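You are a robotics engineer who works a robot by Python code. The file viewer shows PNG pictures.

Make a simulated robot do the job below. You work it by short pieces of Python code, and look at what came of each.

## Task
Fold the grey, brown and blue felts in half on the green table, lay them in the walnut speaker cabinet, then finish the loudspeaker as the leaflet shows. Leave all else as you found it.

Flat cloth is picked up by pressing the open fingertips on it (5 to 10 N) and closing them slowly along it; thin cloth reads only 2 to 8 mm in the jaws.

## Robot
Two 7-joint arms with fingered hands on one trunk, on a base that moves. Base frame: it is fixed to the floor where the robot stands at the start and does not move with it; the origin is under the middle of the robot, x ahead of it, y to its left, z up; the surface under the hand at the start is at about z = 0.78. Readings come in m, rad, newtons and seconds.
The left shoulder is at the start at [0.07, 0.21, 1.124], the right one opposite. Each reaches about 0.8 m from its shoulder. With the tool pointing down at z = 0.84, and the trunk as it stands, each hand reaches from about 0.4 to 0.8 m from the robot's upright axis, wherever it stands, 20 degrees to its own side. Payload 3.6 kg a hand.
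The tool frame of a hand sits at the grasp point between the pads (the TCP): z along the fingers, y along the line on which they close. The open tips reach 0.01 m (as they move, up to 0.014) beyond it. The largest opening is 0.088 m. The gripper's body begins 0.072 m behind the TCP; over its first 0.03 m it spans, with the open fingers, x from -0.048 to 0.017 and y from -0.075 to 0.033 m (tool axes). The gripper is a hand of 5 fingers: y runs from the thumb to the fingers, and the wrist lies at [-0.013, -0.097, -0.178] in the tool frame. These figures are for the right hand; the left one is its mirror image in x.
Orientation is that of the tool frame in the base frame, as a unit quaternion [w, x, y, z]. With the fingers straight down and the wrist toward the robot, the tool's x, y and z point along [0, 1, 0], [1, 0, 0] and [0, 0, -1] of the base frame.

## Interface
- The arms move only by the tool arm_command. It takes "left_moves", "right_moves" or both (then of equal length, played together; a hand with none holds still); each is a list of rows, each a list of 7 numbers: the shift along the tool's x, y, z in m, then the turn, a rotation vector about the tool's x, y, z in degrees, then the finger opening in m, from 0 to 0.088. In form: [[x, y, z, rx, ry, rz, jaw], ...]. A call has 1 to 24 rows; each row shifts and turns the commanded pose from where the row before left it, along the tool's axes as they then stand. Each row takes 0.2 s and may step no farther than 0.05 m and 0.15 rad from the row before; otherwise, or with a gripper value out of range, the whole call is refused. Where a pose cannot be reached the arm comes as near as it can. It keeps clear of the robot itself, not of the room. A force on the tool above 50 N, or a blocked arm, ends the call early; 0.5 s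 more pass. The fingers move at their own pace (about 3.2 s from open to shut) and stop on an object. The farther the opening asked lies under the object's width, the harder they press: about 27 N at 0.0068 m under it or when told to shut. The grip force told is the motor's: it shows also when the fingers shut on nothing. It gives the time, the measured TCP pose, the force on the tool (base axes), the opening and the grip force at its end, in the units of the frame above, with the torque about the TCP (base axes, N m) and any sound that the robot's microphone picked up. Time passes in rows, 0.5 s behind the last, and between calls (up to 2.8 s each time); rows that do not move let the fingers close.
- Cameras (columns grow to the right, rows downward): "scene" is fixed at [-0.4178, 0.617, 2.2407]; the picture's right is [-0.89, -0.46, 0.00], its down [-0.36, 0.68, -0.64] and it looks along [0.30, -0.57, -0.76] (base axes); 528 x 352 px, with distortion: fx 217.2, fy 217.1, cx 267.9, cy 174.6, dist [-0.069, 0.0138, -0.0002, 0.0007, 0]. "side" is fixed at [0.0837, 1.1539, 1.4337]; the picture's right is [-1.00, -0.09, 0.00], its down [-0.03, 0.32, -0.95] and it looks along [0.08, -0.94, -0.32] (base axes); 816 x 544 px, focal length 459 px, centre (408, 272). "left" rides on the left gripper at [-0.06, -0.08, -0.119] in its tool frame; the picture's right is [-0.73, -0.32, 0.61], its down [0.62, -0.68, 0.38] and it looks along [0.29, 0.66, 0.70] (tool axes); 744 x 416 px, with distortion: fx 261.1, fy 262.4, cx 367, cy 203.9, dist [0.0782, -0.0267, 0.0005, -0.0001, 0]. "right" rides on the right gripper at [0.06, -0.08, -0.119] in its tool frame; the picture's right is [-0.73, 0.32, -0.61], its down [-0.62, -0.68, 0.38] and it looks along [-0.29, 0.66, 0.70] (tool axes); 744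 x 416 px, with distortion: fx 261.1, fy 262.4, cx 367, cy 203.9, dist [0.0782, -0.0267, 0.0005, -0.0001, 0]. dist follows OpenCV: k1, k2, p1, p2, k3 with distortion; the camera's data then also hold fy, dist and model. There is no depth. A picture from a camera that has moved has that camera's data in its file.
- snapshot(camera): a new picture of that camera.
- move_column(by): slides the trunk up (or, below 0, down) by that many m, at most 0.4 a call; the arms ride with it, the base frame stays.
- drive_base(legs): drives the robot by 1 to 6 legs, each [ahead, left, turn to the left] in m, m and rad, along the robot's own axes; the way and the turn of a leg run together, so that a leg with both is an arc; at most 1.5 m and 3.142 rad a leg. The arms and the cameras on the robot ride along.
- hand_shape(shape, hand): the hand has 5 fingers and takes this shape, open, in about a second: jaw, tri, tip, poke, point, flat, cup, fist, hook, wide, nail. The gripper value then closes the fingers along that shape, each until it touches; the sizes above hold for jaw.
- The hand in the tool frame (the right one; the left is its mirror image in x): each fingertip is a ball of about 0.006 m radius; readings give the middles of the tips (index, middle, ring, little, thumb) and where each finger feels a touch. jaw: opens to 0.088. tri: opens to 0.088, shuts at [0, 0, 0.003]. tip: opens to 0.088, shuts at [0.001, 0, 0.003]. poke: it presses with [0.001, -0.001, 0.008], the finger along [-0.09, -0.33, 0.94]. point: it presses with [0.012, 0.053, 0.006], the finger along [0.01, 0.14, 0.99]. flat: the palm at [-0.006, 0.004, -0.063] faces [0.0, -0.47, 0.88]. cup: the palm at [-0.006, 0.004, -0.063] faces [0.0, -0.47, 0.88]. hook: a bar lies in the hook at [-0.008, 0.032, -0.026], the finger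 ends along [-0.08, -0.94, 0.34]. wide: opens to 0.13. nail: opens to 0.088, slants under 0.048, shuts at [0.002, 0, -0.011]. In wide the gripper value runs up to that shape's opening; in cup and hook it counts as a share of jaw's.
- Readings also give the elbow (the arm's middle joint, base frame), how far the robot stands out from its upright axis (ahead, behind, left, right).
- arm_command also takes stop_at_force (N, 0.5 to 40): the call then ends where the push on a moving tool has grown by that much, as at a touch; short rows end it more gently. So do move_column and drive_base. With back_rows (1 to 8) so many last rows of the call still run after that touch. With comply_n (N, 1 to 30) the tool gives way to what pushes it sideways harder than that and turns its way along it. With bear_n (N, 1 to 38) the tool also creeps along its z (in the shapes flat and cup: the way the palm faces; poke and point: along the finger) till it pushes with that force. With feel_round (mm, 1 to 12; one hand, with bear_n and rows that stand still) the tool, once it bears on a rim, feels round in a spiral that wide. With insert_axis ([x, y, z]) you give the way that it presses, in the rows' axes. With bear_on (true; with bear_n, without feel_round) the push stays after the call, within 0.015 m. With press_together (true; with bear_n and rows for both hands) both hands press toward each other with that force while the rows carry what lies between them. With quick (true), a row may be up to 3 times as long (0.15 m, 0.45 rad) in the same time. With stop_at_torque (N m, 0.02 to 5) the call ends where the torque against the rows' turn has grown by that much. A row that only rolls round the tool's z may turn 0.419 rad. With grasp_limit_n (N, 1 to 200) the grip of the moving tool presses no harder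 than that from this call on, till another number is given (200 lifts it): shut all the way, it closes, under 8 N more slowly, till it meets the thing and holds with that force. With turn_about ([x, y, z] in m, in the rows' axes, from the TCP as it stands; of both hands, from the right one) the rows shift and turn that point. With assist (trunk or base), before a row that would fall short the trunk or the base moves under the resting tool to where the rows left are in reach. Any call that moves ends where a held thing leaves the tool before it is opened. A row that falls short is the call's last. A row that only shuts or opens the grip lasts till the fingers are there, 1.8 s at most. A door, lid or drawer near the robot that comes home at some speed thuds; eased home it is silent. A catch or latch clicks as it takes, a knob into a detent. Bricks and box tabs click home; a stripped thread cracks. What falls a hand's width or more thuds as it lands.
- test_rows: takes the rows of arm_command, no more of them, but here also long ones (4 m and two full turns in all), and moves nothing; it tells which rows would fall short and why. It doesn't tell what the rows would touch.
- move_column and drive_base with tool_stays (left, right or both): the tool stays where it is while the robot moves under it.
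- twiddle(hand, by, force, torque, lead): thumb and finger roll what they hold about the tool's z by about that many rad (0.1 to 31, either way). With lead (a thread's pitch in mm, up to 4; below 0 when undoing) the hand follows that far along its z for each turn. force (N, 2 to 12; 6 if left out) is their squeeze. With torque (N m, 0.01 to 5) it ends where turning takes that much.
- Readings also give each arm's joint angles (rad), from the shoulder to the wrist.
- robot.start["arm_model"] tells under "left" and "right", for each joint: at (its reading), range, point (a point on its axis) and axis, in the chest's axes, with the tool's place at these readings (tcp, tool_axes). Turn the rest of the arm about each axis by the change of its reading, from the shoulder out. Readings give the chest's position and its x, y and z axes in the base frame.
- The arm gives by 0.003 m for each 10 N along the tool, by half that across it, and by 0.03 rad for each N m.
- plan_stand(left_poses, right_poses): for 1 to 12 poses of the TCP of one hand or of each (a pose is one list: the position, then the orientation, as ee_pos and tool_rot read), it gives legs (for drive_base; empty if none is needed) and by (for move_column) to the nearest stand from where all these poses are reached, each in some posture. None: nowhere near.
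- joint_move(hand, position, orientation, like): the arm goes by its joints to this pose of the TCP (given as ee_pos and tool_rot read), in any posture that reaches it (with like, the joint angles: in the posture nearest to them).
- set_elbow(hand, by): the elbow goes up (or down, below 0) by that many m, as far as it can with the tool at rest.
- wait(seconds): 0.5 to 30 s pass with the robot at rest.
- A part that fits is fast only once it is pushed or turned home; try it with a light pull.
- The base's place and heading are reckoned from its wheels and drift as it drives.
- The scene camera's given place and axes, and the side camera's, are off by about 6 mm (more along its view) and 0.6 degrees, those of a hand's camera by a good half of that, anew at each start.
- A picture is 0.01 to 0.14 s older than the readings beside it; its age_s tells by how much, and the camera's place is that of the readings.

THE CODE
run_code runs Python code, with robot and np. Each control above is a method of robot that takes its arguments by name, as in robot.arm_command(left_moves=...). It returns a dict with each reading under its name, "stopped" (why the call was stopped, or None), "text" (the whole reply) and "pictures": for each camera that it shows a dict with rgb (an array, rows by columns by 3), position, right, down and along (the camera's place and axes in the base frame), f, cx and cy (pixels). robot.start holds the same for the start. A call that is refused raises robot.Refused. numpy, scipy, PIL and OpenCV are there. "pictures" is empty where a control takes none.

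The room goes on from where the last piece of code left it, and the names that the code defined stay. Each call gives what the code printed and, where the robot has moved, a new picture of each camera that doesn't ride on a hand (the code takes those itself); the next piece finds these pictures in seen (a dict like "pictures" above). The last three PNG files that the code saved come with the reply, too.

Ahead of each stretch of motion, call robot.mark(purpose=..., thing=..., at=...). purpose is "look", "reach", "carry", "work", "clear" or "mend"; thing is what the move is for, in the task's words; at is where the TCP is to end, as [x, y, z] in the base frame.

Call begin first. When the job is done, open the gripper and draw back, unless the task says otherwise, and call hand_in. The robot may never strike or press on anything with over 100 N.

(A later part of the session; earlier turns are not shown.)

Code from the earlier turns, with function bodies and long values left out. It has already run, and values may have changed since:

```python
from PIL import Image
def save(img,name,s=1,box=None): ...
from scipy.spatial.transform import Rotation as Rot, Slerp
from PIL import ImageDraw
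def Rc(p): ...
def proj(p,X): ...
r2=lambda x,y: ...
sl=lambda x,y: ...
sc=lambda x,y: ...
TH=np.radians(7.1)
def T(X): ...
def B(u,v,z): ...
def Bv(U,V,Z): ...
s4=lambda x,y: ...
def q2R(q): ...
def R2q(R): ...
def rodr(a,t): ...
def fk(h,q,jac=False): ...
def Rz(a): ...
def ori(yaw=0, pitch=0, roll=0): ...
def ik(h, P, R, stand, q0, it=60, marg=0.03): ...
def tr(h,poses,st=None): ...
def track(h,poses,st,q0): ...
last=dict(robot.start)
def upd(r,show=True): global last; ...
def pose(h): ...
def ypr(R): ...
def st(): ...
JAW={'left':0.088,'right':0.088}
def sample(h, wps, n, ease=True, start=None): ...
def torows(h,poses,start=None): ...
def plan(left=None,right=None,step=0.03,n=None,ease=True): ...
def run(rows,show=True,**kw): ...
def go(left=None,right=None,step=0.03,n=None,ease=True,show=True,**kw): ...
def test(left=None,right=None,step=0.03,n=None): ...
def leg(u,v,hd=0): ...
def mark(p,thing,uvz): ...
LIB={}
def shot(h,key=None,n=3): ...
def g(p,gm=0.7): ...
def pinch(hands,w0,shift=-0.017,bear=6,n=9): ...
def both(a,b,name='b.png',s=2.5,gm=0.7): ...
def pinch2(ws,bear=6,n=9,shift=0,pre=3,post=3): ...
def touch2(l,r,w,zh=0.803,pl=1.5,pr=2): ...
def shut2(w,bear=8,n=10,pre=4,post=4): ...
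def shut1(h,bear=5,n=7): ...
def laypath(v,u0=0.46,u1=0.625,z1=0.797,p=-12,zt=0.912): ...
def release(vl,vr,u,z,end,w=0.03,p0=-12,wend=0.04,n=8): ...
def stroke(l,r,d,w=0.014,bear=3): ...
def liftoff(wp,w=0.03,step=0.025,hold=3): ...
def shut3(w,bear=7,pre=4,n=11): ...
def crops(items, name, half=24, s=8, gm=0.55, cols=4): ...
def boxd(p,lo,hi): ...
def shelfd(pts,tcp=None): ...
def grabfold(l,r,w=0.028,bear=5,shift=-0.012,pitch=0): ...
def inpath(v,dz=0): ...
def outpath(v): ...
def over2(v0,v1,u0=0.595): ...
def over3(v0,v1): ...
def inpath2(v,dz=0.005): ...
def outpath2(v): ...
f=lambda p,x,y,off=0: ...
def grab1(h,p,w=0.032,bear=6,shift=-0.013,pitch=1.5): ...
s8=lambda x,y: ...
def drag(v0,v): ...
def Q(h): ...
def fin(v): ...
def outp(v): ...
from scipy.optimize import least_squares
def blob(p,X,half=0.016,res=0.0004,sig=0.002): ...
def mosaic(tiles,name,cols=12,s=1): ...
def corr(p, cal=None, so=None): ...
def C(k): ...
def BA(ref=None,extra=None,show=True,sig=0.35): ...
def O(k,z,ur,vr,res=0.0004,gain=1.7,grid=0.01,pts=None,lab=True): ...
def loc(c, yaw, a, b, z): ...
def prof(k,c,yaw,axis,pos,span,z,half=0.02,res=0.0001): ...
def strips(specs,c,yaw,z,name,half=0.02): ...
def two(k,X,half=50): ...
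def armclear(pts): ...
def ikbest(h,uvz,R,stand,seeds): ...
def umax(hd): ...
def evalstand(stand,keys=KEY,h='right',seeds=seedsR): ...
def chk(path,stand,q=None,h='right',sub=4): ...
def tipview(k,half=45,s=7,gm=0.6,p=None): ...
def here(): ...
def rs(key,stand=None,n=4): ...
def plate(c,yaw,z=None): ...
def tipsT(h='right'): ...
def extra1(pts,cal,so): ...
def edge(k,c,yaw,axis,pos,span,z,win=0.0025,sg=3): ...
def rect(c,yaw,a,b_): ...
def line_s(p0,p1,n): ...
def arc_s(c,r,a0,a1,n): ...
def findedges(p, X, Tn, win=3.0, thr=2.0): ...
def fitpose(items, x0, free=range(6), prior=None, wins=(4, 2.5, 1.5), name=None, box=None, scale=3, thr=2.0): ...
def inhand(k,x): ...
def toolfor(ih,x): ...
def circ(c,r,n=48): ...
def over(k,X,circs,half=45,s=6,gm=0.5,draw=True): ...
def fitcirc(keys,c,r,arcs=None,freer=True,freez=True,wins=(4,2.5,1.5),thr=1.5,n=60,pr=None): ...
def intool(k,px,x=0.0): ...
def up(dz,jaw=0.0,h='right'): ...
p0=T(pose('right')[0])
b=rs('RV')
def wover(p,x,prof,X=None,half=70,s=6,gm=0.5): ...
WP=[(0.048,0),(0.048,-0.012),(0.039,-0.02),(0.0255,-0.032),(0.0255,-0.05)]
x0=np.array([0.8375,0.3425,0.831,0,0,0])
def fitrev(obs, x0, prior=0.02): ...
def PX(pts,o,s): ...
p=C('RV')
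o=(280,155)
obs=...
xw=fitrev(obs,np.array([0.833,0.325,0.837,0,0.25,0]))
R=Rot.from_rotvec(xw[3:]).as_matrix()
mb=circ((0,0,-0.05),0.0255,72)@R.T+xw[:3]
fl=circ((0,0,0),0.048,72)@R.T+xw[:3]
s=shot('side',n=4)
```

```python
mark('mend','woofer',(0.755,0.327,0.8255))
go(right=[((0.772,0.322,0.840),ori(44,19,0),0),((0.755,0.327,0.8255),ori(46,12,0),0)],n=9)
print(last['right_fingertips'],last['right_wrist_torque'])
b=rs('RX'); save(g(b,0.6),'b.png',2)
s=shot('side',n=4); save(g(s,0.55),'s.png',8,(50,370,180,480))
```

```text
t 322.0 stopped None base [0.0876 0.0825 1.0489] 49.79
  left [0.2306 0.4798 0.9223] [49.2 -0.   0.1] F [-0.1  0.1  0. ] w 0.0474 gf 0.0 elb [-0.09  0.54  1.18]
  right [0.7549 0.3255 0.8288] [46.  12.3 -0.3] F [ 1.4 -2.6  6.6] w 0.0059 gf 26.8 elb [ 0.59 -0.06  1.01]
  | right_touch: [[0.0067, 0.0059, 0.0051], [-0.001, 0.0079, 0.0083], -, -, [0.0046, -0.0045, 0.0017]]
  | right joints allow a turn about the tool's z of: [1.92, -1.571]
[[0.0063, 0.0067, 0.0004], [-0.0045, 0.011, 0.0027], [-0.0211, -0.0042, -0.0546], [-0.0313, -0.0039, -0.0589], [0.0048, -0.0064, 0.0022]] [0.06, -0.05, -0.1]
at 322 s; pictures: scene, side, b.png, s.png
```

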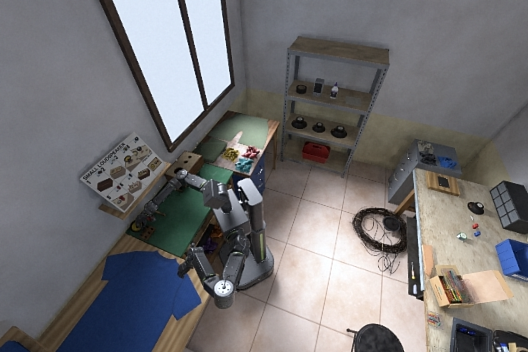

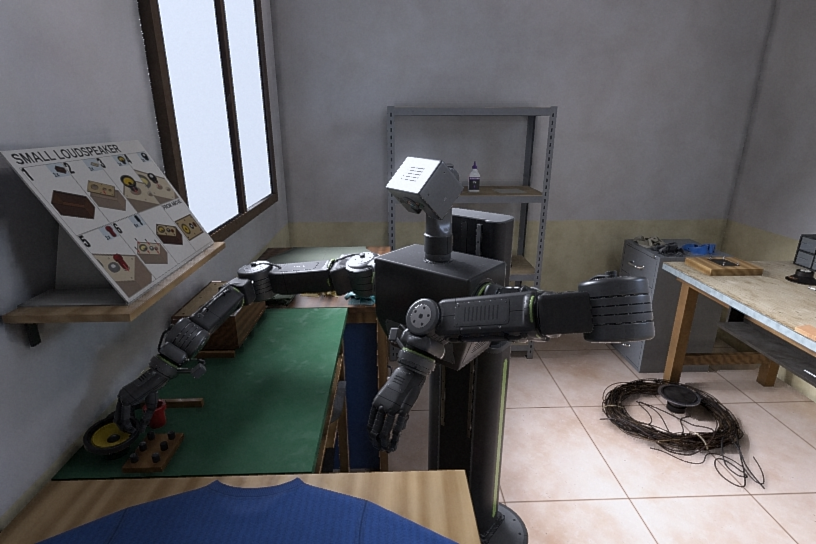

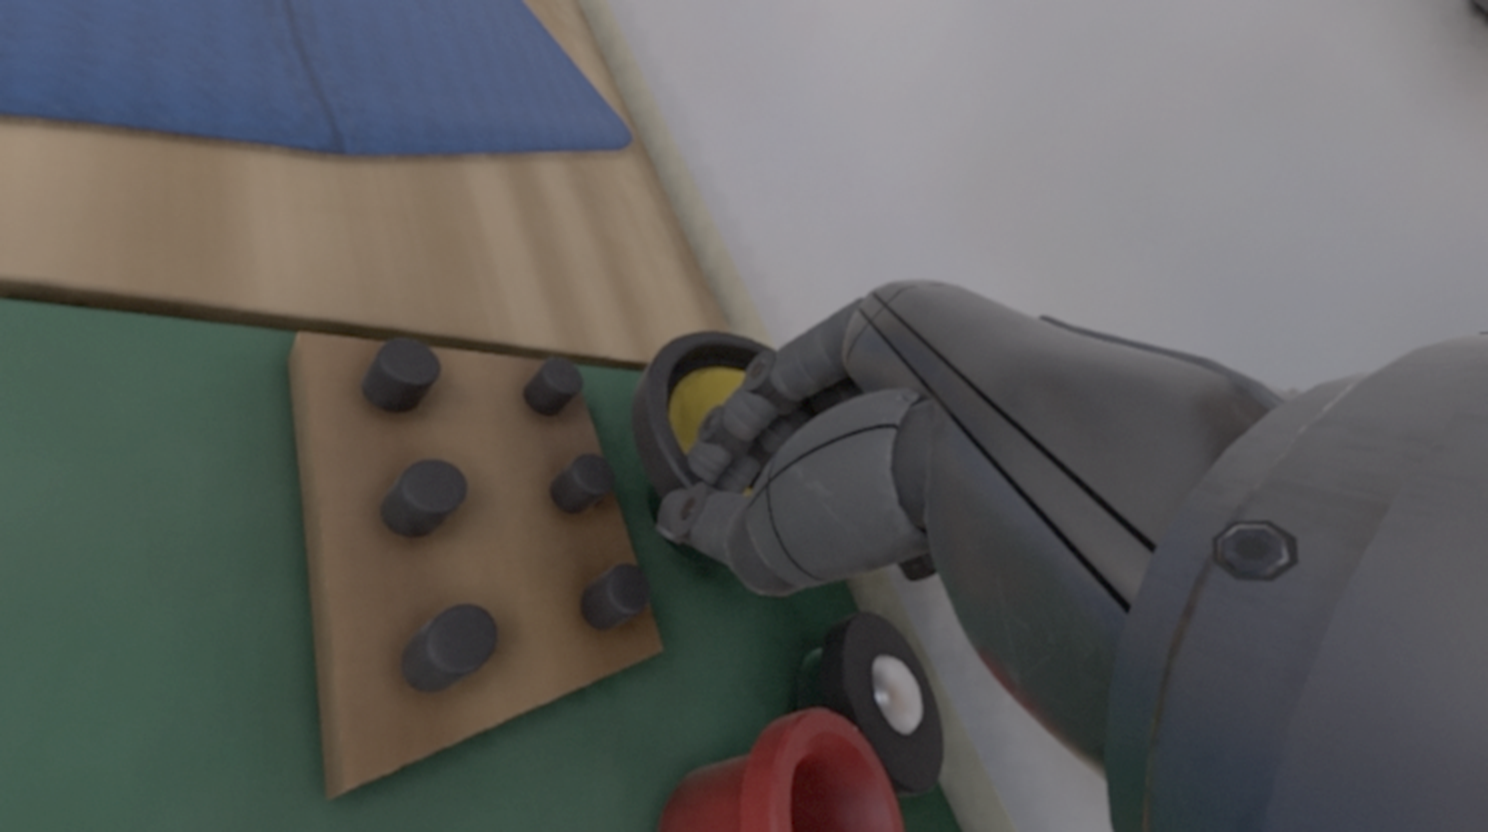

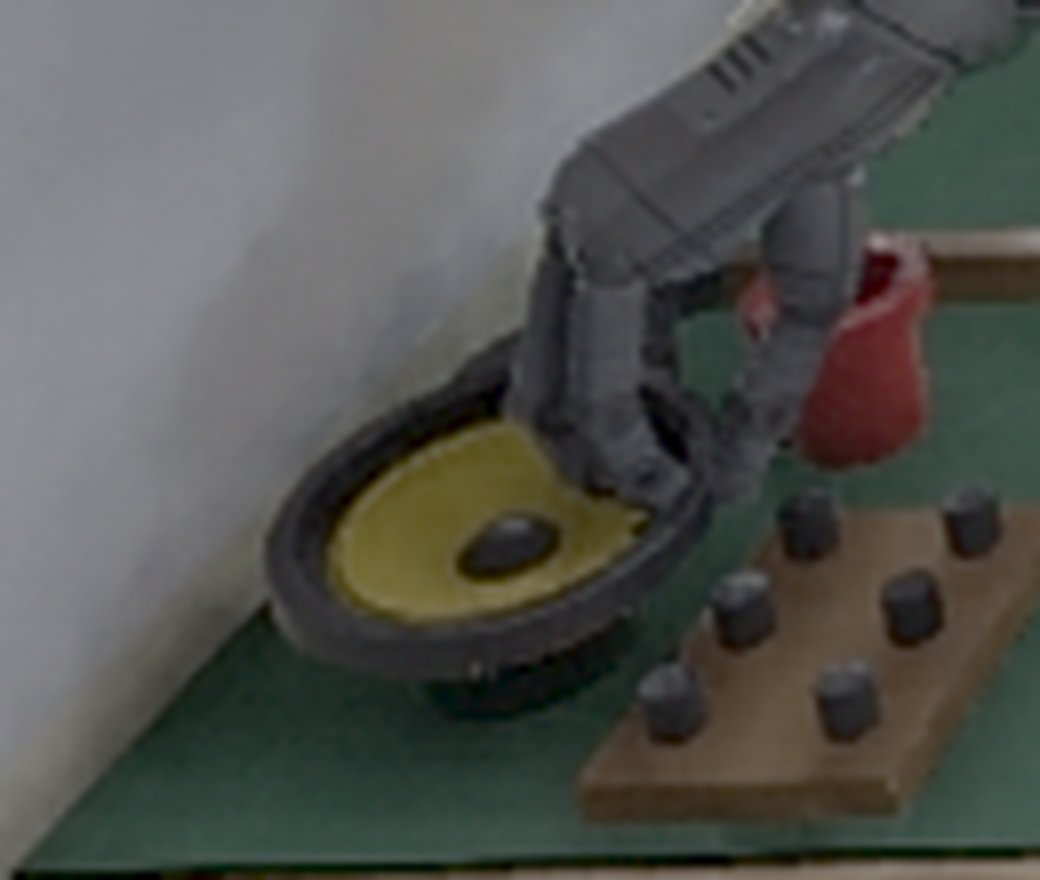

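```python
mark('reach','woofer',(0.793,0.346,0.824))
r=upd(robot.arm_command(right_moves=[up(0.002,0.02),up(0.001,0.022),up(0,0.022),up(0,0.022),up(0.004,0.022),up(0.010,0.022)]),False); JAW['right']=0.022
print(last['stopped'],T(pose('right')[0]))
RW=ori(80,6,7)
go(right=[((0.765,0.332,0.854),ori(56,9,2),0.05),((0.791,0.344,0.854),RW,0.088)],n=7)
upd(robot.hand_shape(shape='wide',hand='right'),False); JAW['right']=0.125
b=rs('RY'); save(g(b,0.6),'b.png',2); print(last['right_fingertips'],last['right_gripper_width']); print(tipsT())
mosaic([O('RY',0.831,(0.72,0.87),(0.26,0.41),0.0002)],'o.png',1)
```

```text
None [0.7549 0.3271 0.8424]
t 325.9 stopped None base [0.0877 0.0825 1.0489] 49.79
  left [0.2306 0.4799 0.9225] [49.2 -0.   0.1] F [-0.  -0.3  0. ] w 0.0474 gf 0.0 elb [-0.1   0.54  1.18]
  right [0.7914 0.3438 0.854 ] [79.9  6.3  7.1] F [-0.1  0.   1.1] w 0.0867 gf 0.0 elb [0.6  0.02 1.01]
  | right joints allow a turn about the tool's z of: [2.094, -0.349]
[[0.0042, 0.0702, -0.012], [-0.0095, 0.0699, -0.0088], [-0.0225, 0.0643, -0.0106], [-0.0391, 0.0579, -0.0242], [0.0003, -0.0696, -0.0129]] 0.1283
[[0.8009 0.4116 0.874 ]
 [0.8139 0.4096 0.8691]
 [0.8258 0.4017 0.8687]
 [0.8423 0.3911 0.8794]
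 [0.7803 0.2741 0.8592]]
at 327 s; pictures: scene, side, b.png, o.png
```

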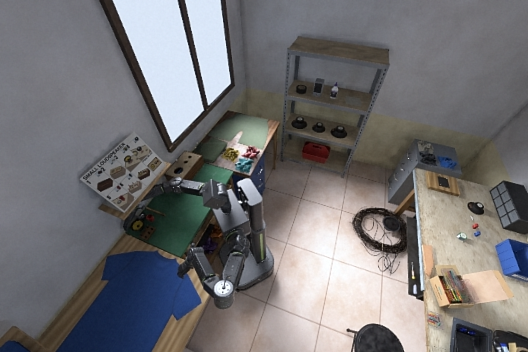

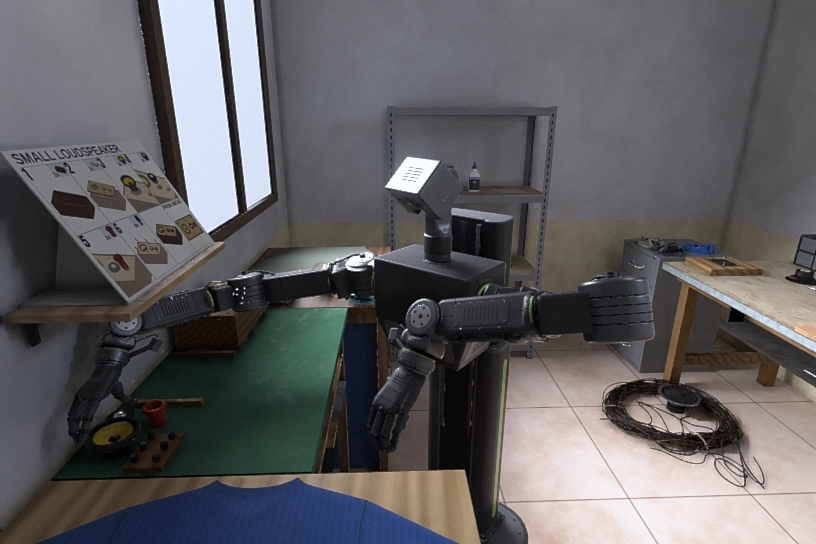

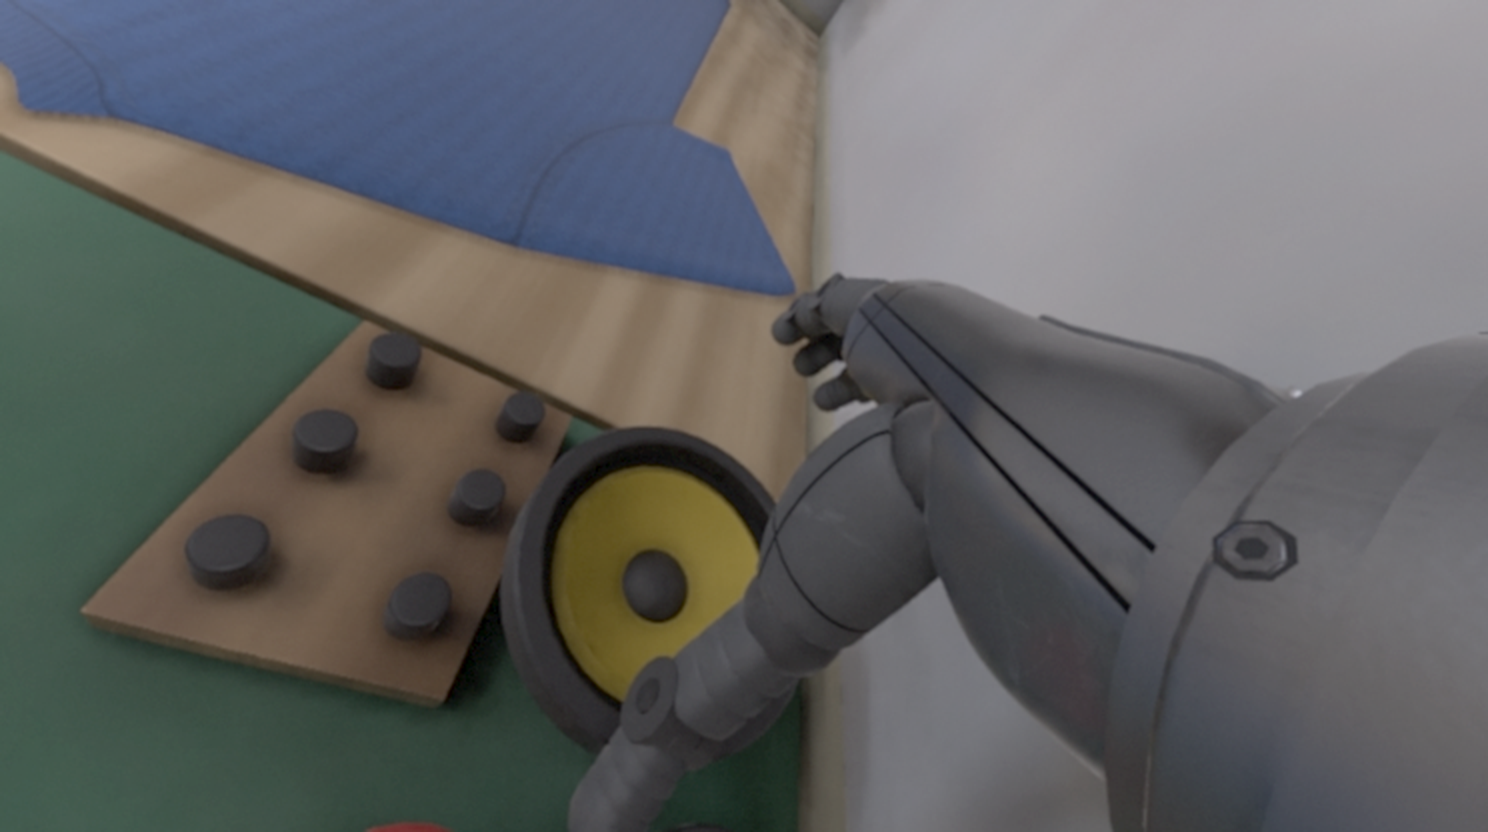

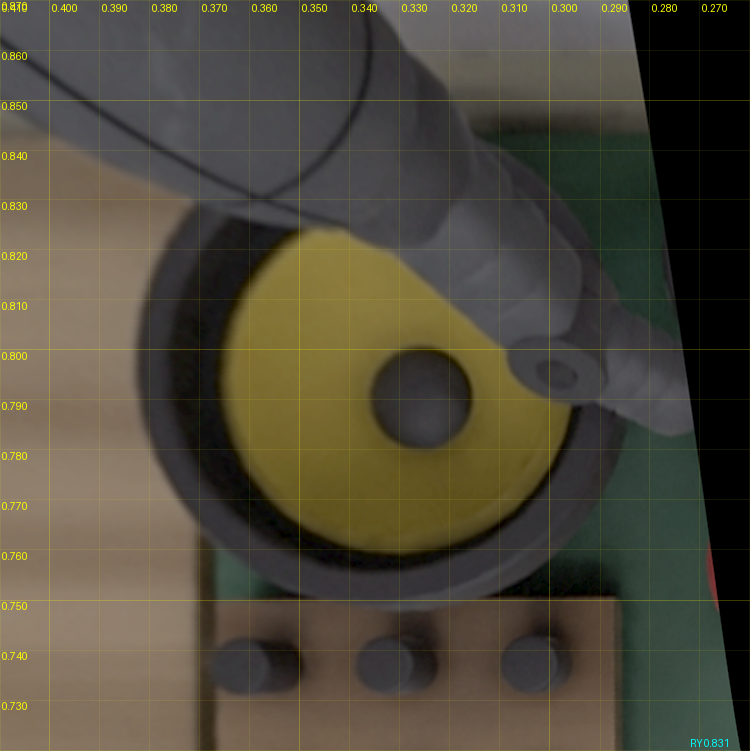

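```python
wc=np.array([0.7978,0.3347])
go(right=[((0.7942,0.3378,0.842),RW,0.122),((0.7942,0.3378,0.8212),RW,0.122)],n=6)
if not last['stopped'] and 'right_touch' not in last['text']:
    r=upd(robot.arm_command(right_moves=[[0,0,0,0,0,0,0.08]]*4,grasp_limit_n=12)); JAW['right']=0.08
    print(last['right_fingertips'],last['right_wrist_torque']); print(tipsT())
b=rs('RZ'); save(g(b,0.6),'b.png',2)
def touchT(h='right'):
    if h+'_touch' not in last['text']: return None
    P_,R_=pose(h); return [None if t is None else T(P_+R_@np.array(t)).round(4).tolist() for t in last[h+'_touch']]
print(touchT())
```

```text
t 328.5 stopped None base [0.0877 0.0825 1.0498] 49.79
  left [0.2307 0.4801 0.9223] [49.2 -0.   0.1] F [-0.1 -0.1 -0.2] w 0.0474 gf 0.1 elb [-0.09  0.54  1.18]
  right [0.7943 0.3374 0.8213] [79.9  5.7  6.9] F [-0.3 -0.2  1.2] w 0.1218 gf 0.1 elb [0.6  0.01 1.  ]
  | right joints allow a turn about the tool's z of: [2.094, -0.349]
t 330.6 stopped None base [0.0877 0.0825 1.0499] 49.79
  left [0.2304 0.4798 0.9225] [49.2  0.1  0.1] F [ 0.5 -0.4 -0.4] w 0.0474 gf 0.0 elb [-0.09  0.54  1.18]
  right [0.7941 0.3369 0.8231] [79.9  5.8  6.9] F [-0.2 -0.1  5. ] w 0.093 gf 12.0 elb [0.6  0.01 1.  ]
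  | left_mean force: [0.03, -0.31, -0.17]
  | right_mean force: [-0.05, 0.02, 2.14]
  | right_touch: [[0.006, 0.0472, -0.0039], [-0.0082, 0.0466, 0.0031], [-0.0219, 0.0433, 0.0], -, [0.0002, -0.0484, -0.0091]]
  | right joints allow a turn about the tool's z of: [2.094, -0.349]
[[0.0053, 0.052, 0.0012], [-0.0094, 0.0505, 0.0019], [-0.0224, 0.0476, 0.0002], [-0.0358, 0.0442, -0.0133], [0.0015, -0.0523, -0.0019]] [-0.07, -0.02, 0.03]
[[0.7979 0.3889 0.8278]
 [0.812  0.3851 0.8252]
 [0.8244 0.3799 0.825 ]
 [0.8383 0.3728 0.8364]
 [0.7837 0.2857 0.8199]]
[[0.7969, 0.3837, 0.8324], [0.81, 0.3816, 0.8238], [0.8231, 0.3758, 0.8248], None, [0.7864, 0.2885, 0.8272]]
at 331 s; pictures: scene, side, b.png
```

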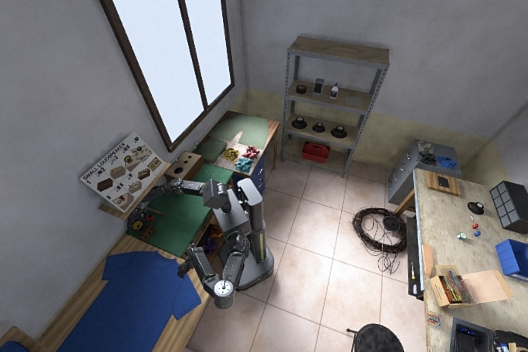

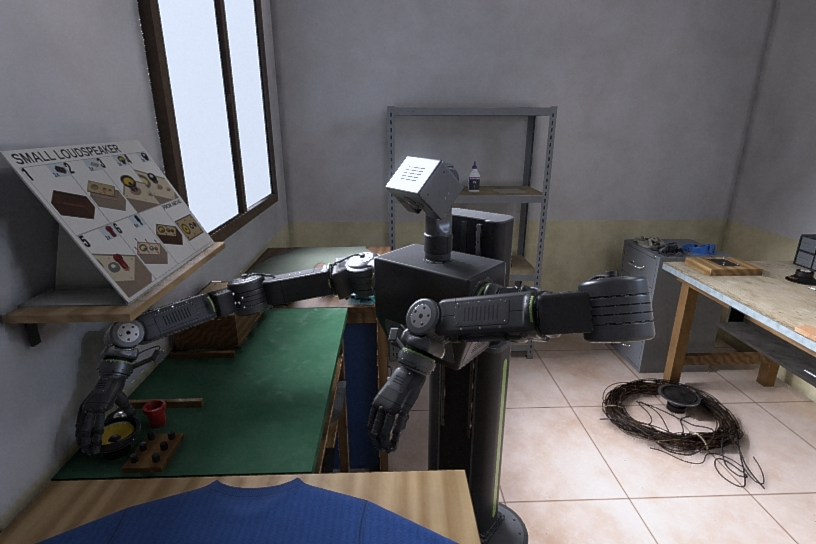

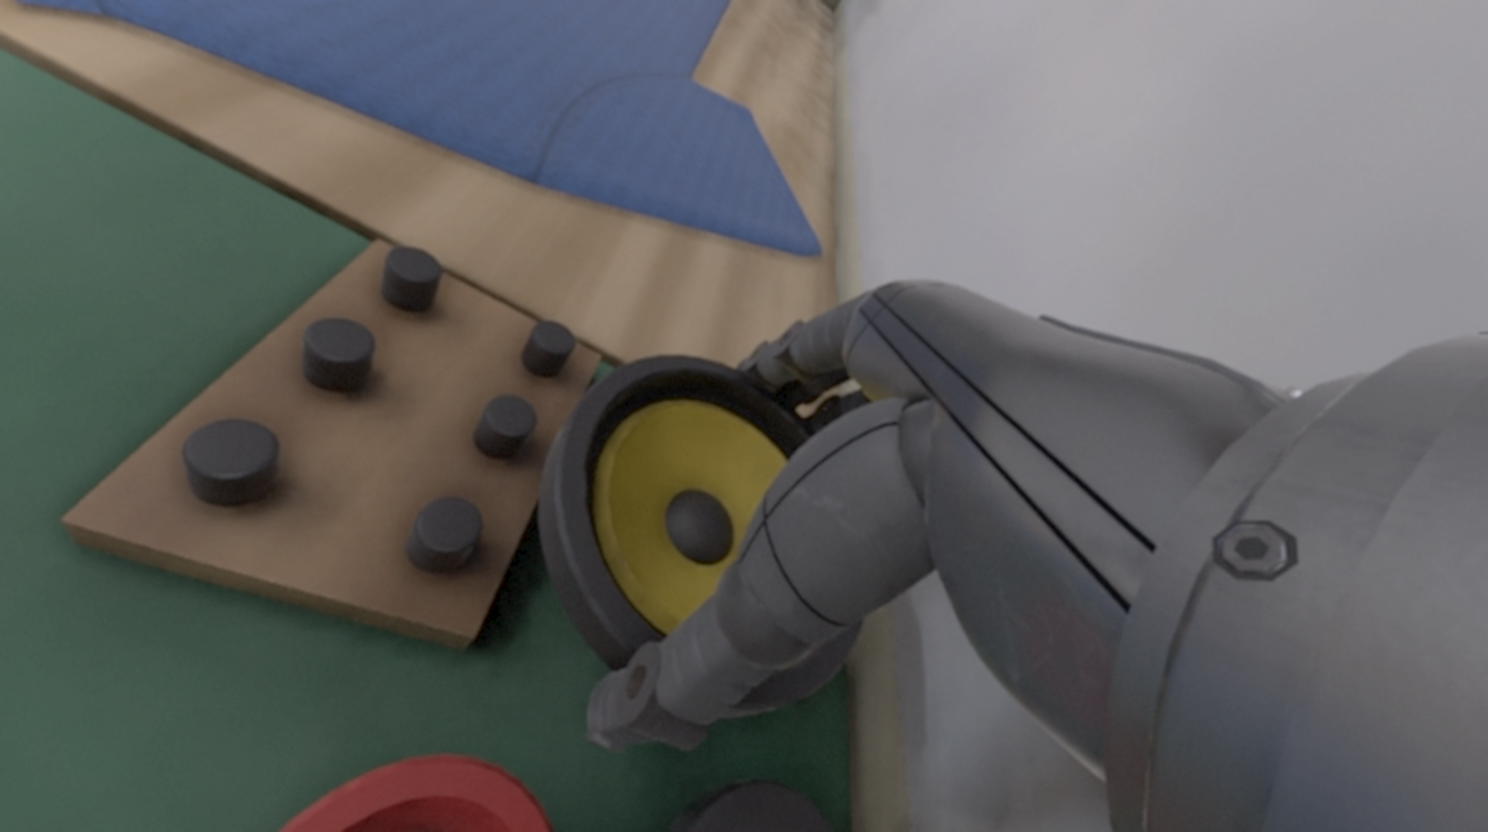

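```python
mark('carry','woofer',(0.778,-0.186,0.895))
r=upd(robot.arm_command(right_moves=[up(d,0.08) for d in (0.002,0.003,0.003,0.003,0.002,0,0)]))
print(last['right_fingertips'],last['right_wrist_torque']); print(touchT())
b=rs('Ra'); save(g(b,0.6),'b.png',2)
s=shot('side',n=4); save(g(s,0.55),'s.png',8,(50,370,180,480))
```

```text
t 332.2 stopped None base [0.0877 0.0825 1.0498] 49.79
  left [0.231  0.4801 0.9224] [49.2 -0.   0.1] F [ 0.3 -0.3  0.1] w 0.0474 gf 0.1 elb [-0.1   0.54  1.18]
  right [0.7947 0.3375 0.8343] [79.9  5.7  6.9] F [-0.5 -0.  -3. ] w 0.0922 gf 11.8 elb [0.6  0.01 1.01]
  | left_mean force: [0.29, -0.43, 0.02]
  | right_mean force: [-0.25, -0.41, -2.55]
  | right_touch: [[0.0054, 0.0472, -0.0033], [-0.0094, 0.0466, 0.0034], [-0.0225, 0.0438, -0.0003], -, [-0.0001, -0.0469, -0.0114]]
  | right joints allow a turn about the tool's z of: [2.094, -0.349]
[[0.0053, 0.052, 0.0012], [-0.0094, 0.0505, 0.0019], [-0.0243, 0.0478, 0.0007], [-0.0358, 0.0442, -0.0133], [0.0011, -0.0536, -0.0001]] [0.0, -0.07, -0.04]
[[0.798, 0.3842, 0.8429], [0.8117, 0.382, 0.8344], [0.8244, 0.3767, 0.8362], None, [0.7878, 0.2902, 0.8409]]
at 332 s; pictures: scene, side, b.png, s.png
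```

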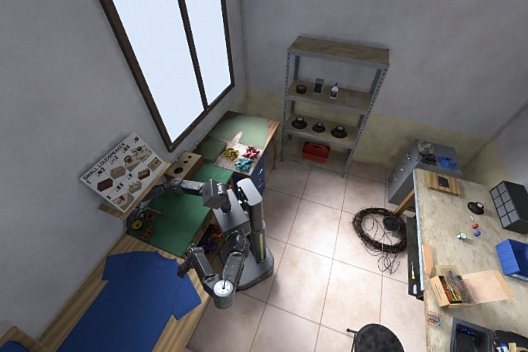

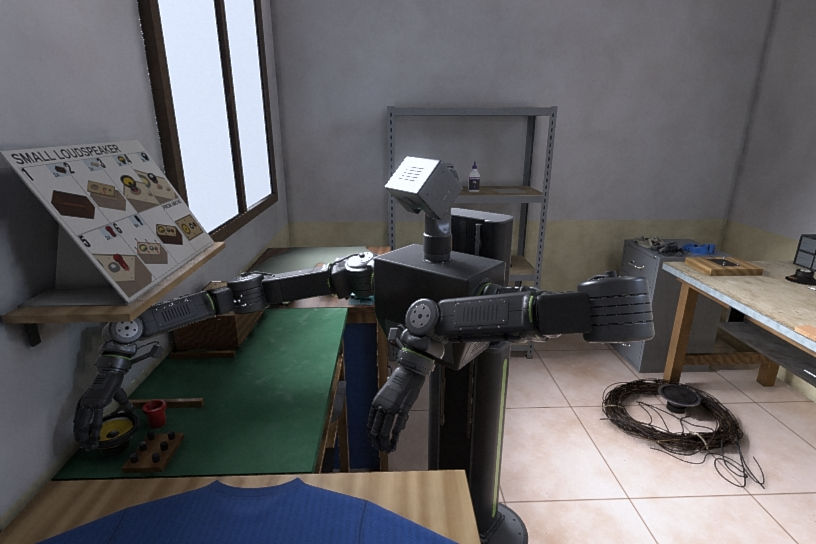

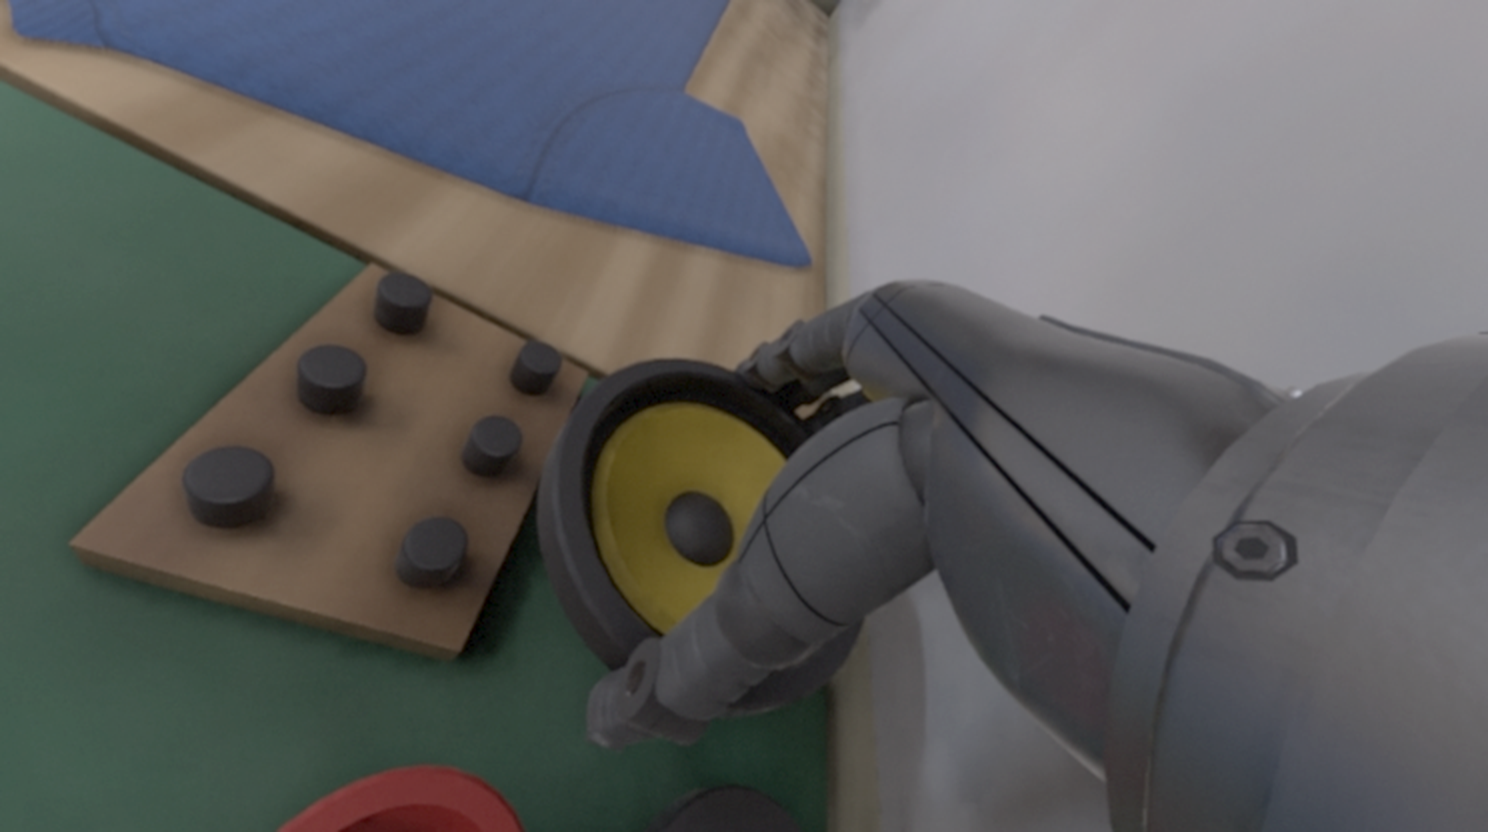

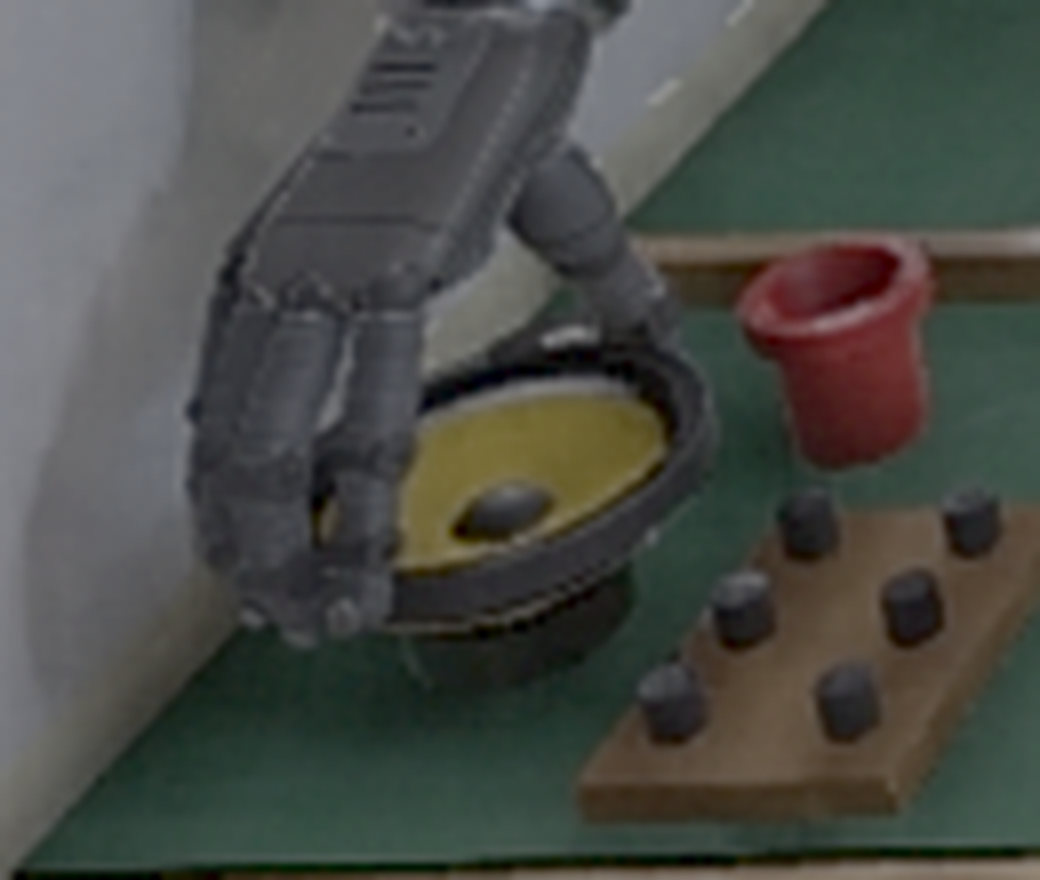

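```python
b=rs('Rb2')
WS=arc_s((0,0,0),0.048,60,170,30)+arc_s((0,0,-0.0105),0.0385,30,200,40)+arc_s((0,0,-0.012),0.048,175,225,20)
for k in ['RY','RZ','Ra','Rb2']:
    t=T(LIB[k]['tool'][0]); z=0.831+(t[2]-0.8231 if k in('Ra','Rb2') else 0)
    xw=fitpose([(C(k),WS)],[0.7978,0.335,z,0,0,0],free=[0,1,2,3,4],thr=1.2,name='o.png',scale=4); print('   ',k,(xw[:3]-t).round(4))
def o2(y): return ori(y,5.7,6.9)
WC=[((0.792,0.337,0.852),o2(80),0.08),((0.77,0.335,0.858),o2(78),0.08),((0.68,0.31,0.858),o2(70),0.08),((0.61,0.22,0.86),o2(58),0.08),((0.60,0.06,0.90),o2(42),0.08),((0.635,-0.09,0.952),o2(30),0.08),((0.715,-0.17,0.958),o2(22),0.08),((0.765,-0.185,0.955),o2(20),0.08)]
chk(WC+[((0.777,-0.183,0.892),o2(20),0.08)],here()); test(right=WC+[((0.777,-0.183,0.892),o2(20),0.08)])
```

```text
pose [0.7967 0.3327 0.8349] [-1.69  0.32  0.  ] sd mm [0.08 0.37 0.76] [0.46 0.34 0.  ] n 78 med px 0.18
    RY [ 0.0053 -0.0111 -0.0191]
pose [0.7968 0.3334 0.8335] [-1.12 -1.3   0.  ] sd mm [0.07 0.46 0.63] [0.34 0.3  0.  ] n 73 med px 0.19
    RZ [ 0.0027 -0.0035  0.0104]
pose [0.7975 0.3351 0.8423] [-1.04 -3.04  0.  ] sd mm [0.09 0.51 0.69] [0.38 0.35 0.  ] n 71 med px 0.18
    Ra [ 0.0028 -0.0023  0.008 ]
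pose [0.7975 0.3347 0.8429] [-1.31 -3.02  0.  ] sd mm [0.08 0.41 0.55] [0.32 0.31 0.  ] n 70 med px 0.13
    Rb2 [ 0.0027 -0.0028  0.0086]
[0.792 0.337 0.852] err 0.2 q [ 1.35  0.9  -1.27  0.93  1.9  -1.02 -0.63] elb [0.6  0.01 1.01] wall 0.076
[0.77  0.335 0.858] err 0.0 q [ 1.35  0.99 -1.3   1.13  1.84 -0.96 -0.46] elb [ 0.6  -0.01  1.02] shelf 0.075
[0.68  0.31  0.858] err 0.0 q [ 1.36  1.24 -1.4   1.75  1.5  -0.8   0.18] elb [ 0.59 -0.09  1.03] shelf 0.076
[0.61 0.22 0.86] err 0.0 q [ 1.33  1.6  -1.43  2.26  1.15 -0.81  0.72] elb [ 0.54 -0.18  1.05] shelf 0.122
[0.6  0.06 0.9 ] err 0.1 q [ 1.37  2.22 -1.4   2.48  1.4  -0.76  0.55] elb [ 0.39 -0.29  1.09] shelf 0.135
[ 0.635 -0.09   0.952] err 0.0 q [ 1.44  2.53 -1.32  2.2   1.85 -0.9   0.05] elb [ 0.29 -0.31  1.09] shelf 0.117
[ 0.715 -0.17   0.958] err 0.0 q [ 1.43  2.38 -1.33  1.8   1.88 -0.95 -0.09] elb [ 0.34 -0.3   1.09] shelf 0.143
[ 0.765 -0.185  0.955] err 0.0 q [ 1.41  2.24 -1.33  1.58  1.88 -0.96 -0.14] elb [ 0.38 -0.29  1.08] shelf 0.154
[ 0.777 -0.183  0.892] err 0.0 q [ 1.48  2.2  -1.54  1.56  1.87 -0.81 -0.19] elb [ 0.39 -0.29  1.07] cab 0.127
every row is in reach
right fingertips at the last pose, as now bent (base frame): [[0.837, -0.057, 0.896], [0.843, -0.07, 0.892], [0.847, -0.085, 0.892], [0.849, -0.099, 0.905], [0.746, -0.109, 0.886]]
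at 332 s; pictures: scene, side, o.png
```

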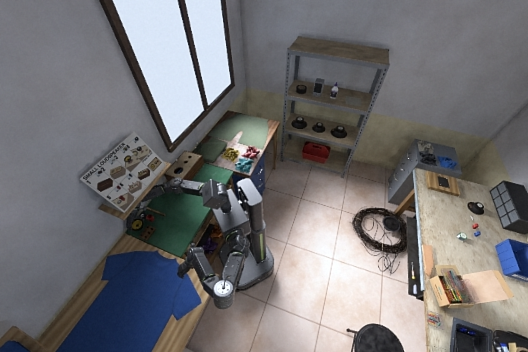

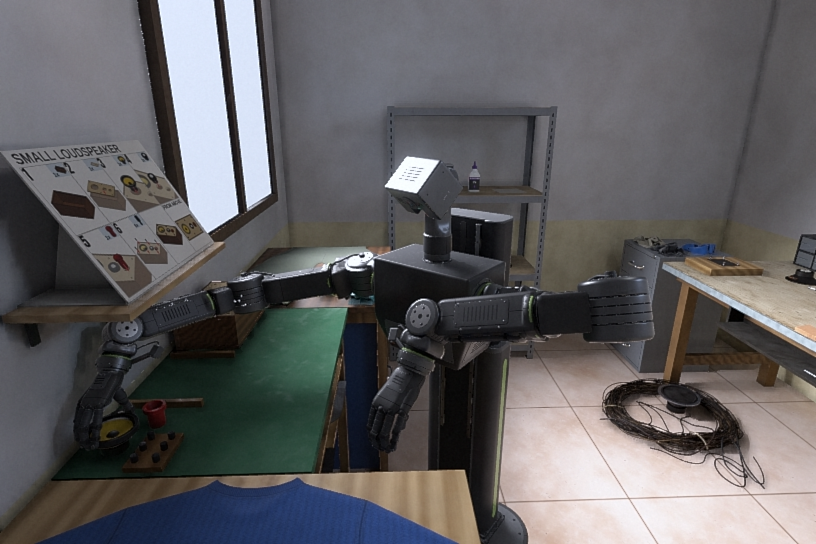

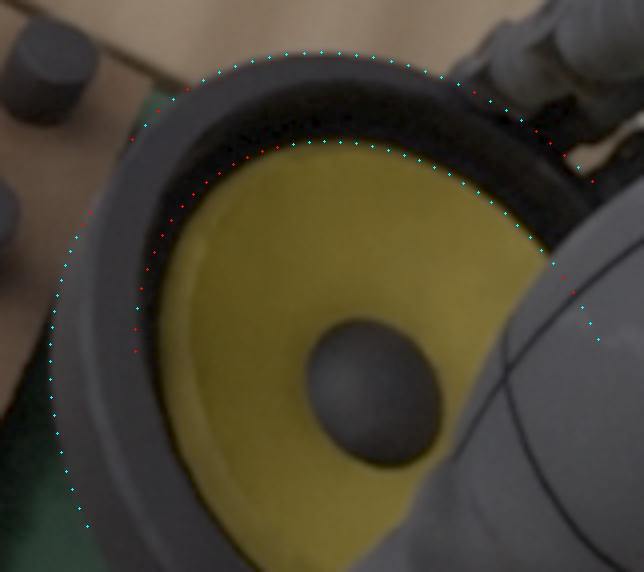

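```python
WC=[((0.792,0.337,0.852),o2(80),0.08),((0.77,0.335,0.858),o2(78),0.08),((0.69,0.31,0.858),o2(70),0.08),((0.648,0.21,0.86),o2(58),0.08)]
go(right=WC,step=0.018)
print(last['right_fingertips'])
b=rs('Rc2'); save(g(b,0.6),'b.png',2)
def wfit(k,off=None,name='o.png'):
    Pt,Rt=LIB[k]['tool']; R0=LIB['Rb2']['tool'][1]; dR=Rz(-TH)@Rt@R0.T@Rz(TH); yw=np.arctan2(dR[1,0],dR[0,0])
    c=T(Pt)+dR@np.array([0.0027,-0.0028,0.0086])
    x=fitpose([(C(k),WS)],[*c,0,0,yw],free=[0,1,2,3,4],thr=1.2,name=name,scale=4); R=Rot.from_rotvec(x[3:]).as_matrix()
    print('   in hand',(dR.T@(x[:3]-T(Pt))).round(4),'axis',R[:,2].round(3)); return x
xw=wfit('Rc2')
```

```text
t 335.3 stopped None base [0.0877 0.0825 1.0506] 49.79
  left [0.2311 0.48   0.9223] [49.2 -0.   0.1] F [ 0.  -0.5  0. ] w 0.0474 gf 0.1 elb [-0.09  0.54  1.18]
  right [0.6473 0.2095 0.8594] [58.1  5.7  7. ] F [-0.2  1.  -2.5] w 0.0925 gf 11.9 elb [ 0.54 -0.19  1.05]
  | right_touch: [[0.0039, 0.0465, -0.0028], [-0.0085, 0.0459, 0.0032], [-0.022, 0.0434, -0.0011], -, [-0.0003, -0.0477, -0.0109]]
  | right joints allow a turn about the tool's z of: [0.873, -1.571]
[[0.0054, 0.0506, 0.002], [-0.0089, 0.05, 0.0046], [-0.0243, 0.047, 0.0002], [-0.0358, 0.0442, -0.0133], [-0.0005, -0.054, -0.0017]]
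pose [0.6492 0.2054 0.8685] [ -2.02  -2.32 -21.8 ] sd mm [0.19 0.41 0.66] [0.34 0.32 0.  ] n 76 med px 0.14
   in hand [ 0.0033 -0.0031  0.0091] axis [-0.033  0.042  0.999]
at 335 s; pictures: scene, side, b.png, o.png
```

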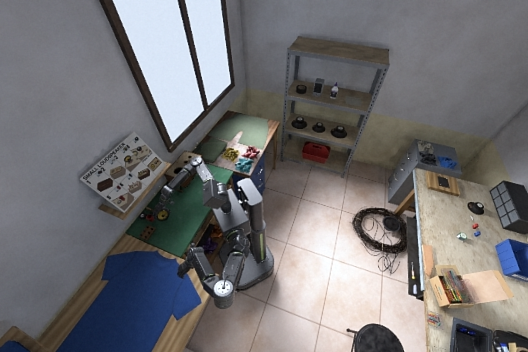

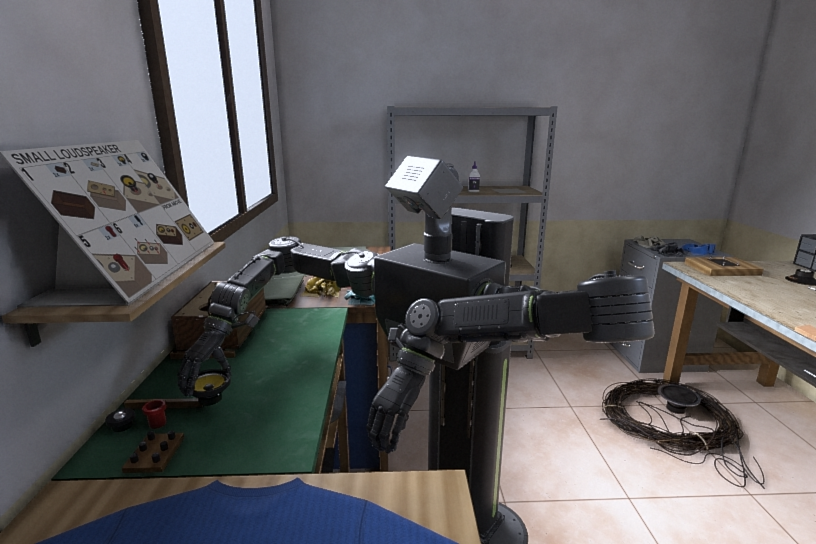

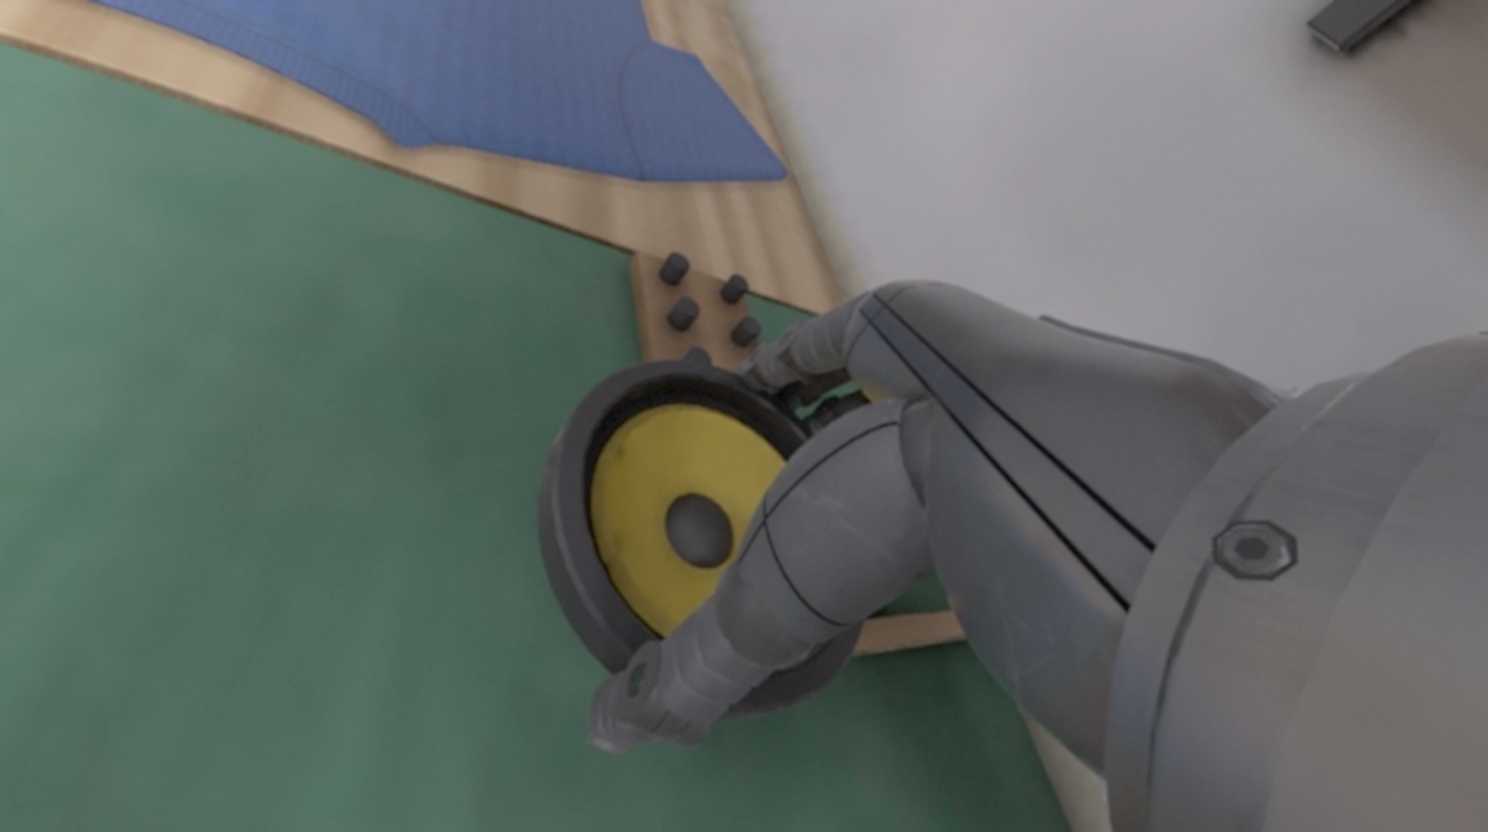

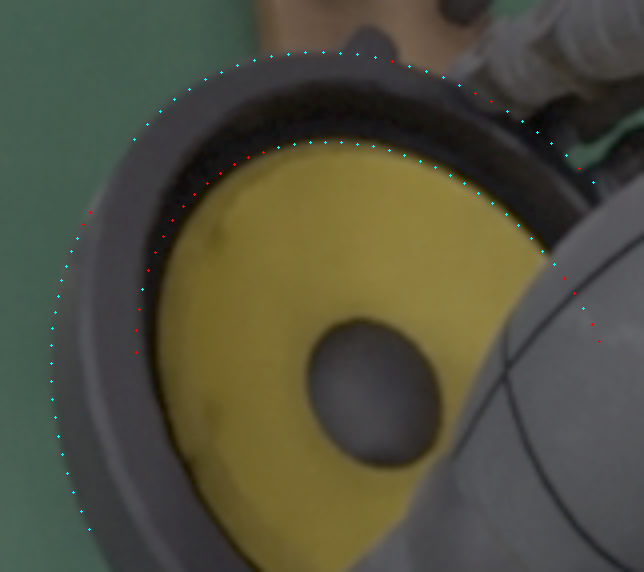

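```python
WC=[((0.645,0.07,0.905),o2(44),0.08),((0.665,-0.04,0.953),o2(33),0.08),((0.715,-0.145,0.958),o2(24),0.08),((0.772,-0.185,0.948),o2(20),0.08)]
go(right=WC,step=0.022)
b=rs('Rd2'); save(g(b,0.6),'b.png',2)
xw=wfit('Rd2')
mosaic([O('Rd2',0.8885,(0.67,0.89),(-0.30,-0.08),0.0003,pts=plate((0.7786,-0.2566),0))],'o.png',1)
```

```text
t 340.1 stopped None base [0.0877 0.0825 1.0491] 49.79
  left [0.2311 0.4796 0.9224] [49.2  0.   0.3] F [-0.1 -0.6  0.3] w 0.0474 gf 0.1 elb [-0.1   0.54  1.18]
  right [ 0.7718 -0.1852  0.9482] [20.3  5.6  6.9] F [-0.2  0.6 -2.8] w 0.0923 gf 12.0 elb [ 0.39 -0.29  1.07]
  | right_touch: [[0.0042, 0.0463, -0.0028], [-0.0085, 0.0458, 0.003], [-0.0225, 0.043, -0.0009], -, [0.0002, -0.0496, -0.0106]]
  | right joints allow a turn about the tool's z of: [2.443, -0.873]
pose [ 0.771  -0.1894  0.9569] [ -2.88  -1.58 -59.6 ] sd mm [0.4  0.21 0.68] [0.35 0.35 0.  ] n 76 med px 0.14
   in hand [ 0.0032 -0.0029  0.0087] axis [0.001 0.055 0.998]
at 340 s; pictures: scene, side, b.png, o.png
```

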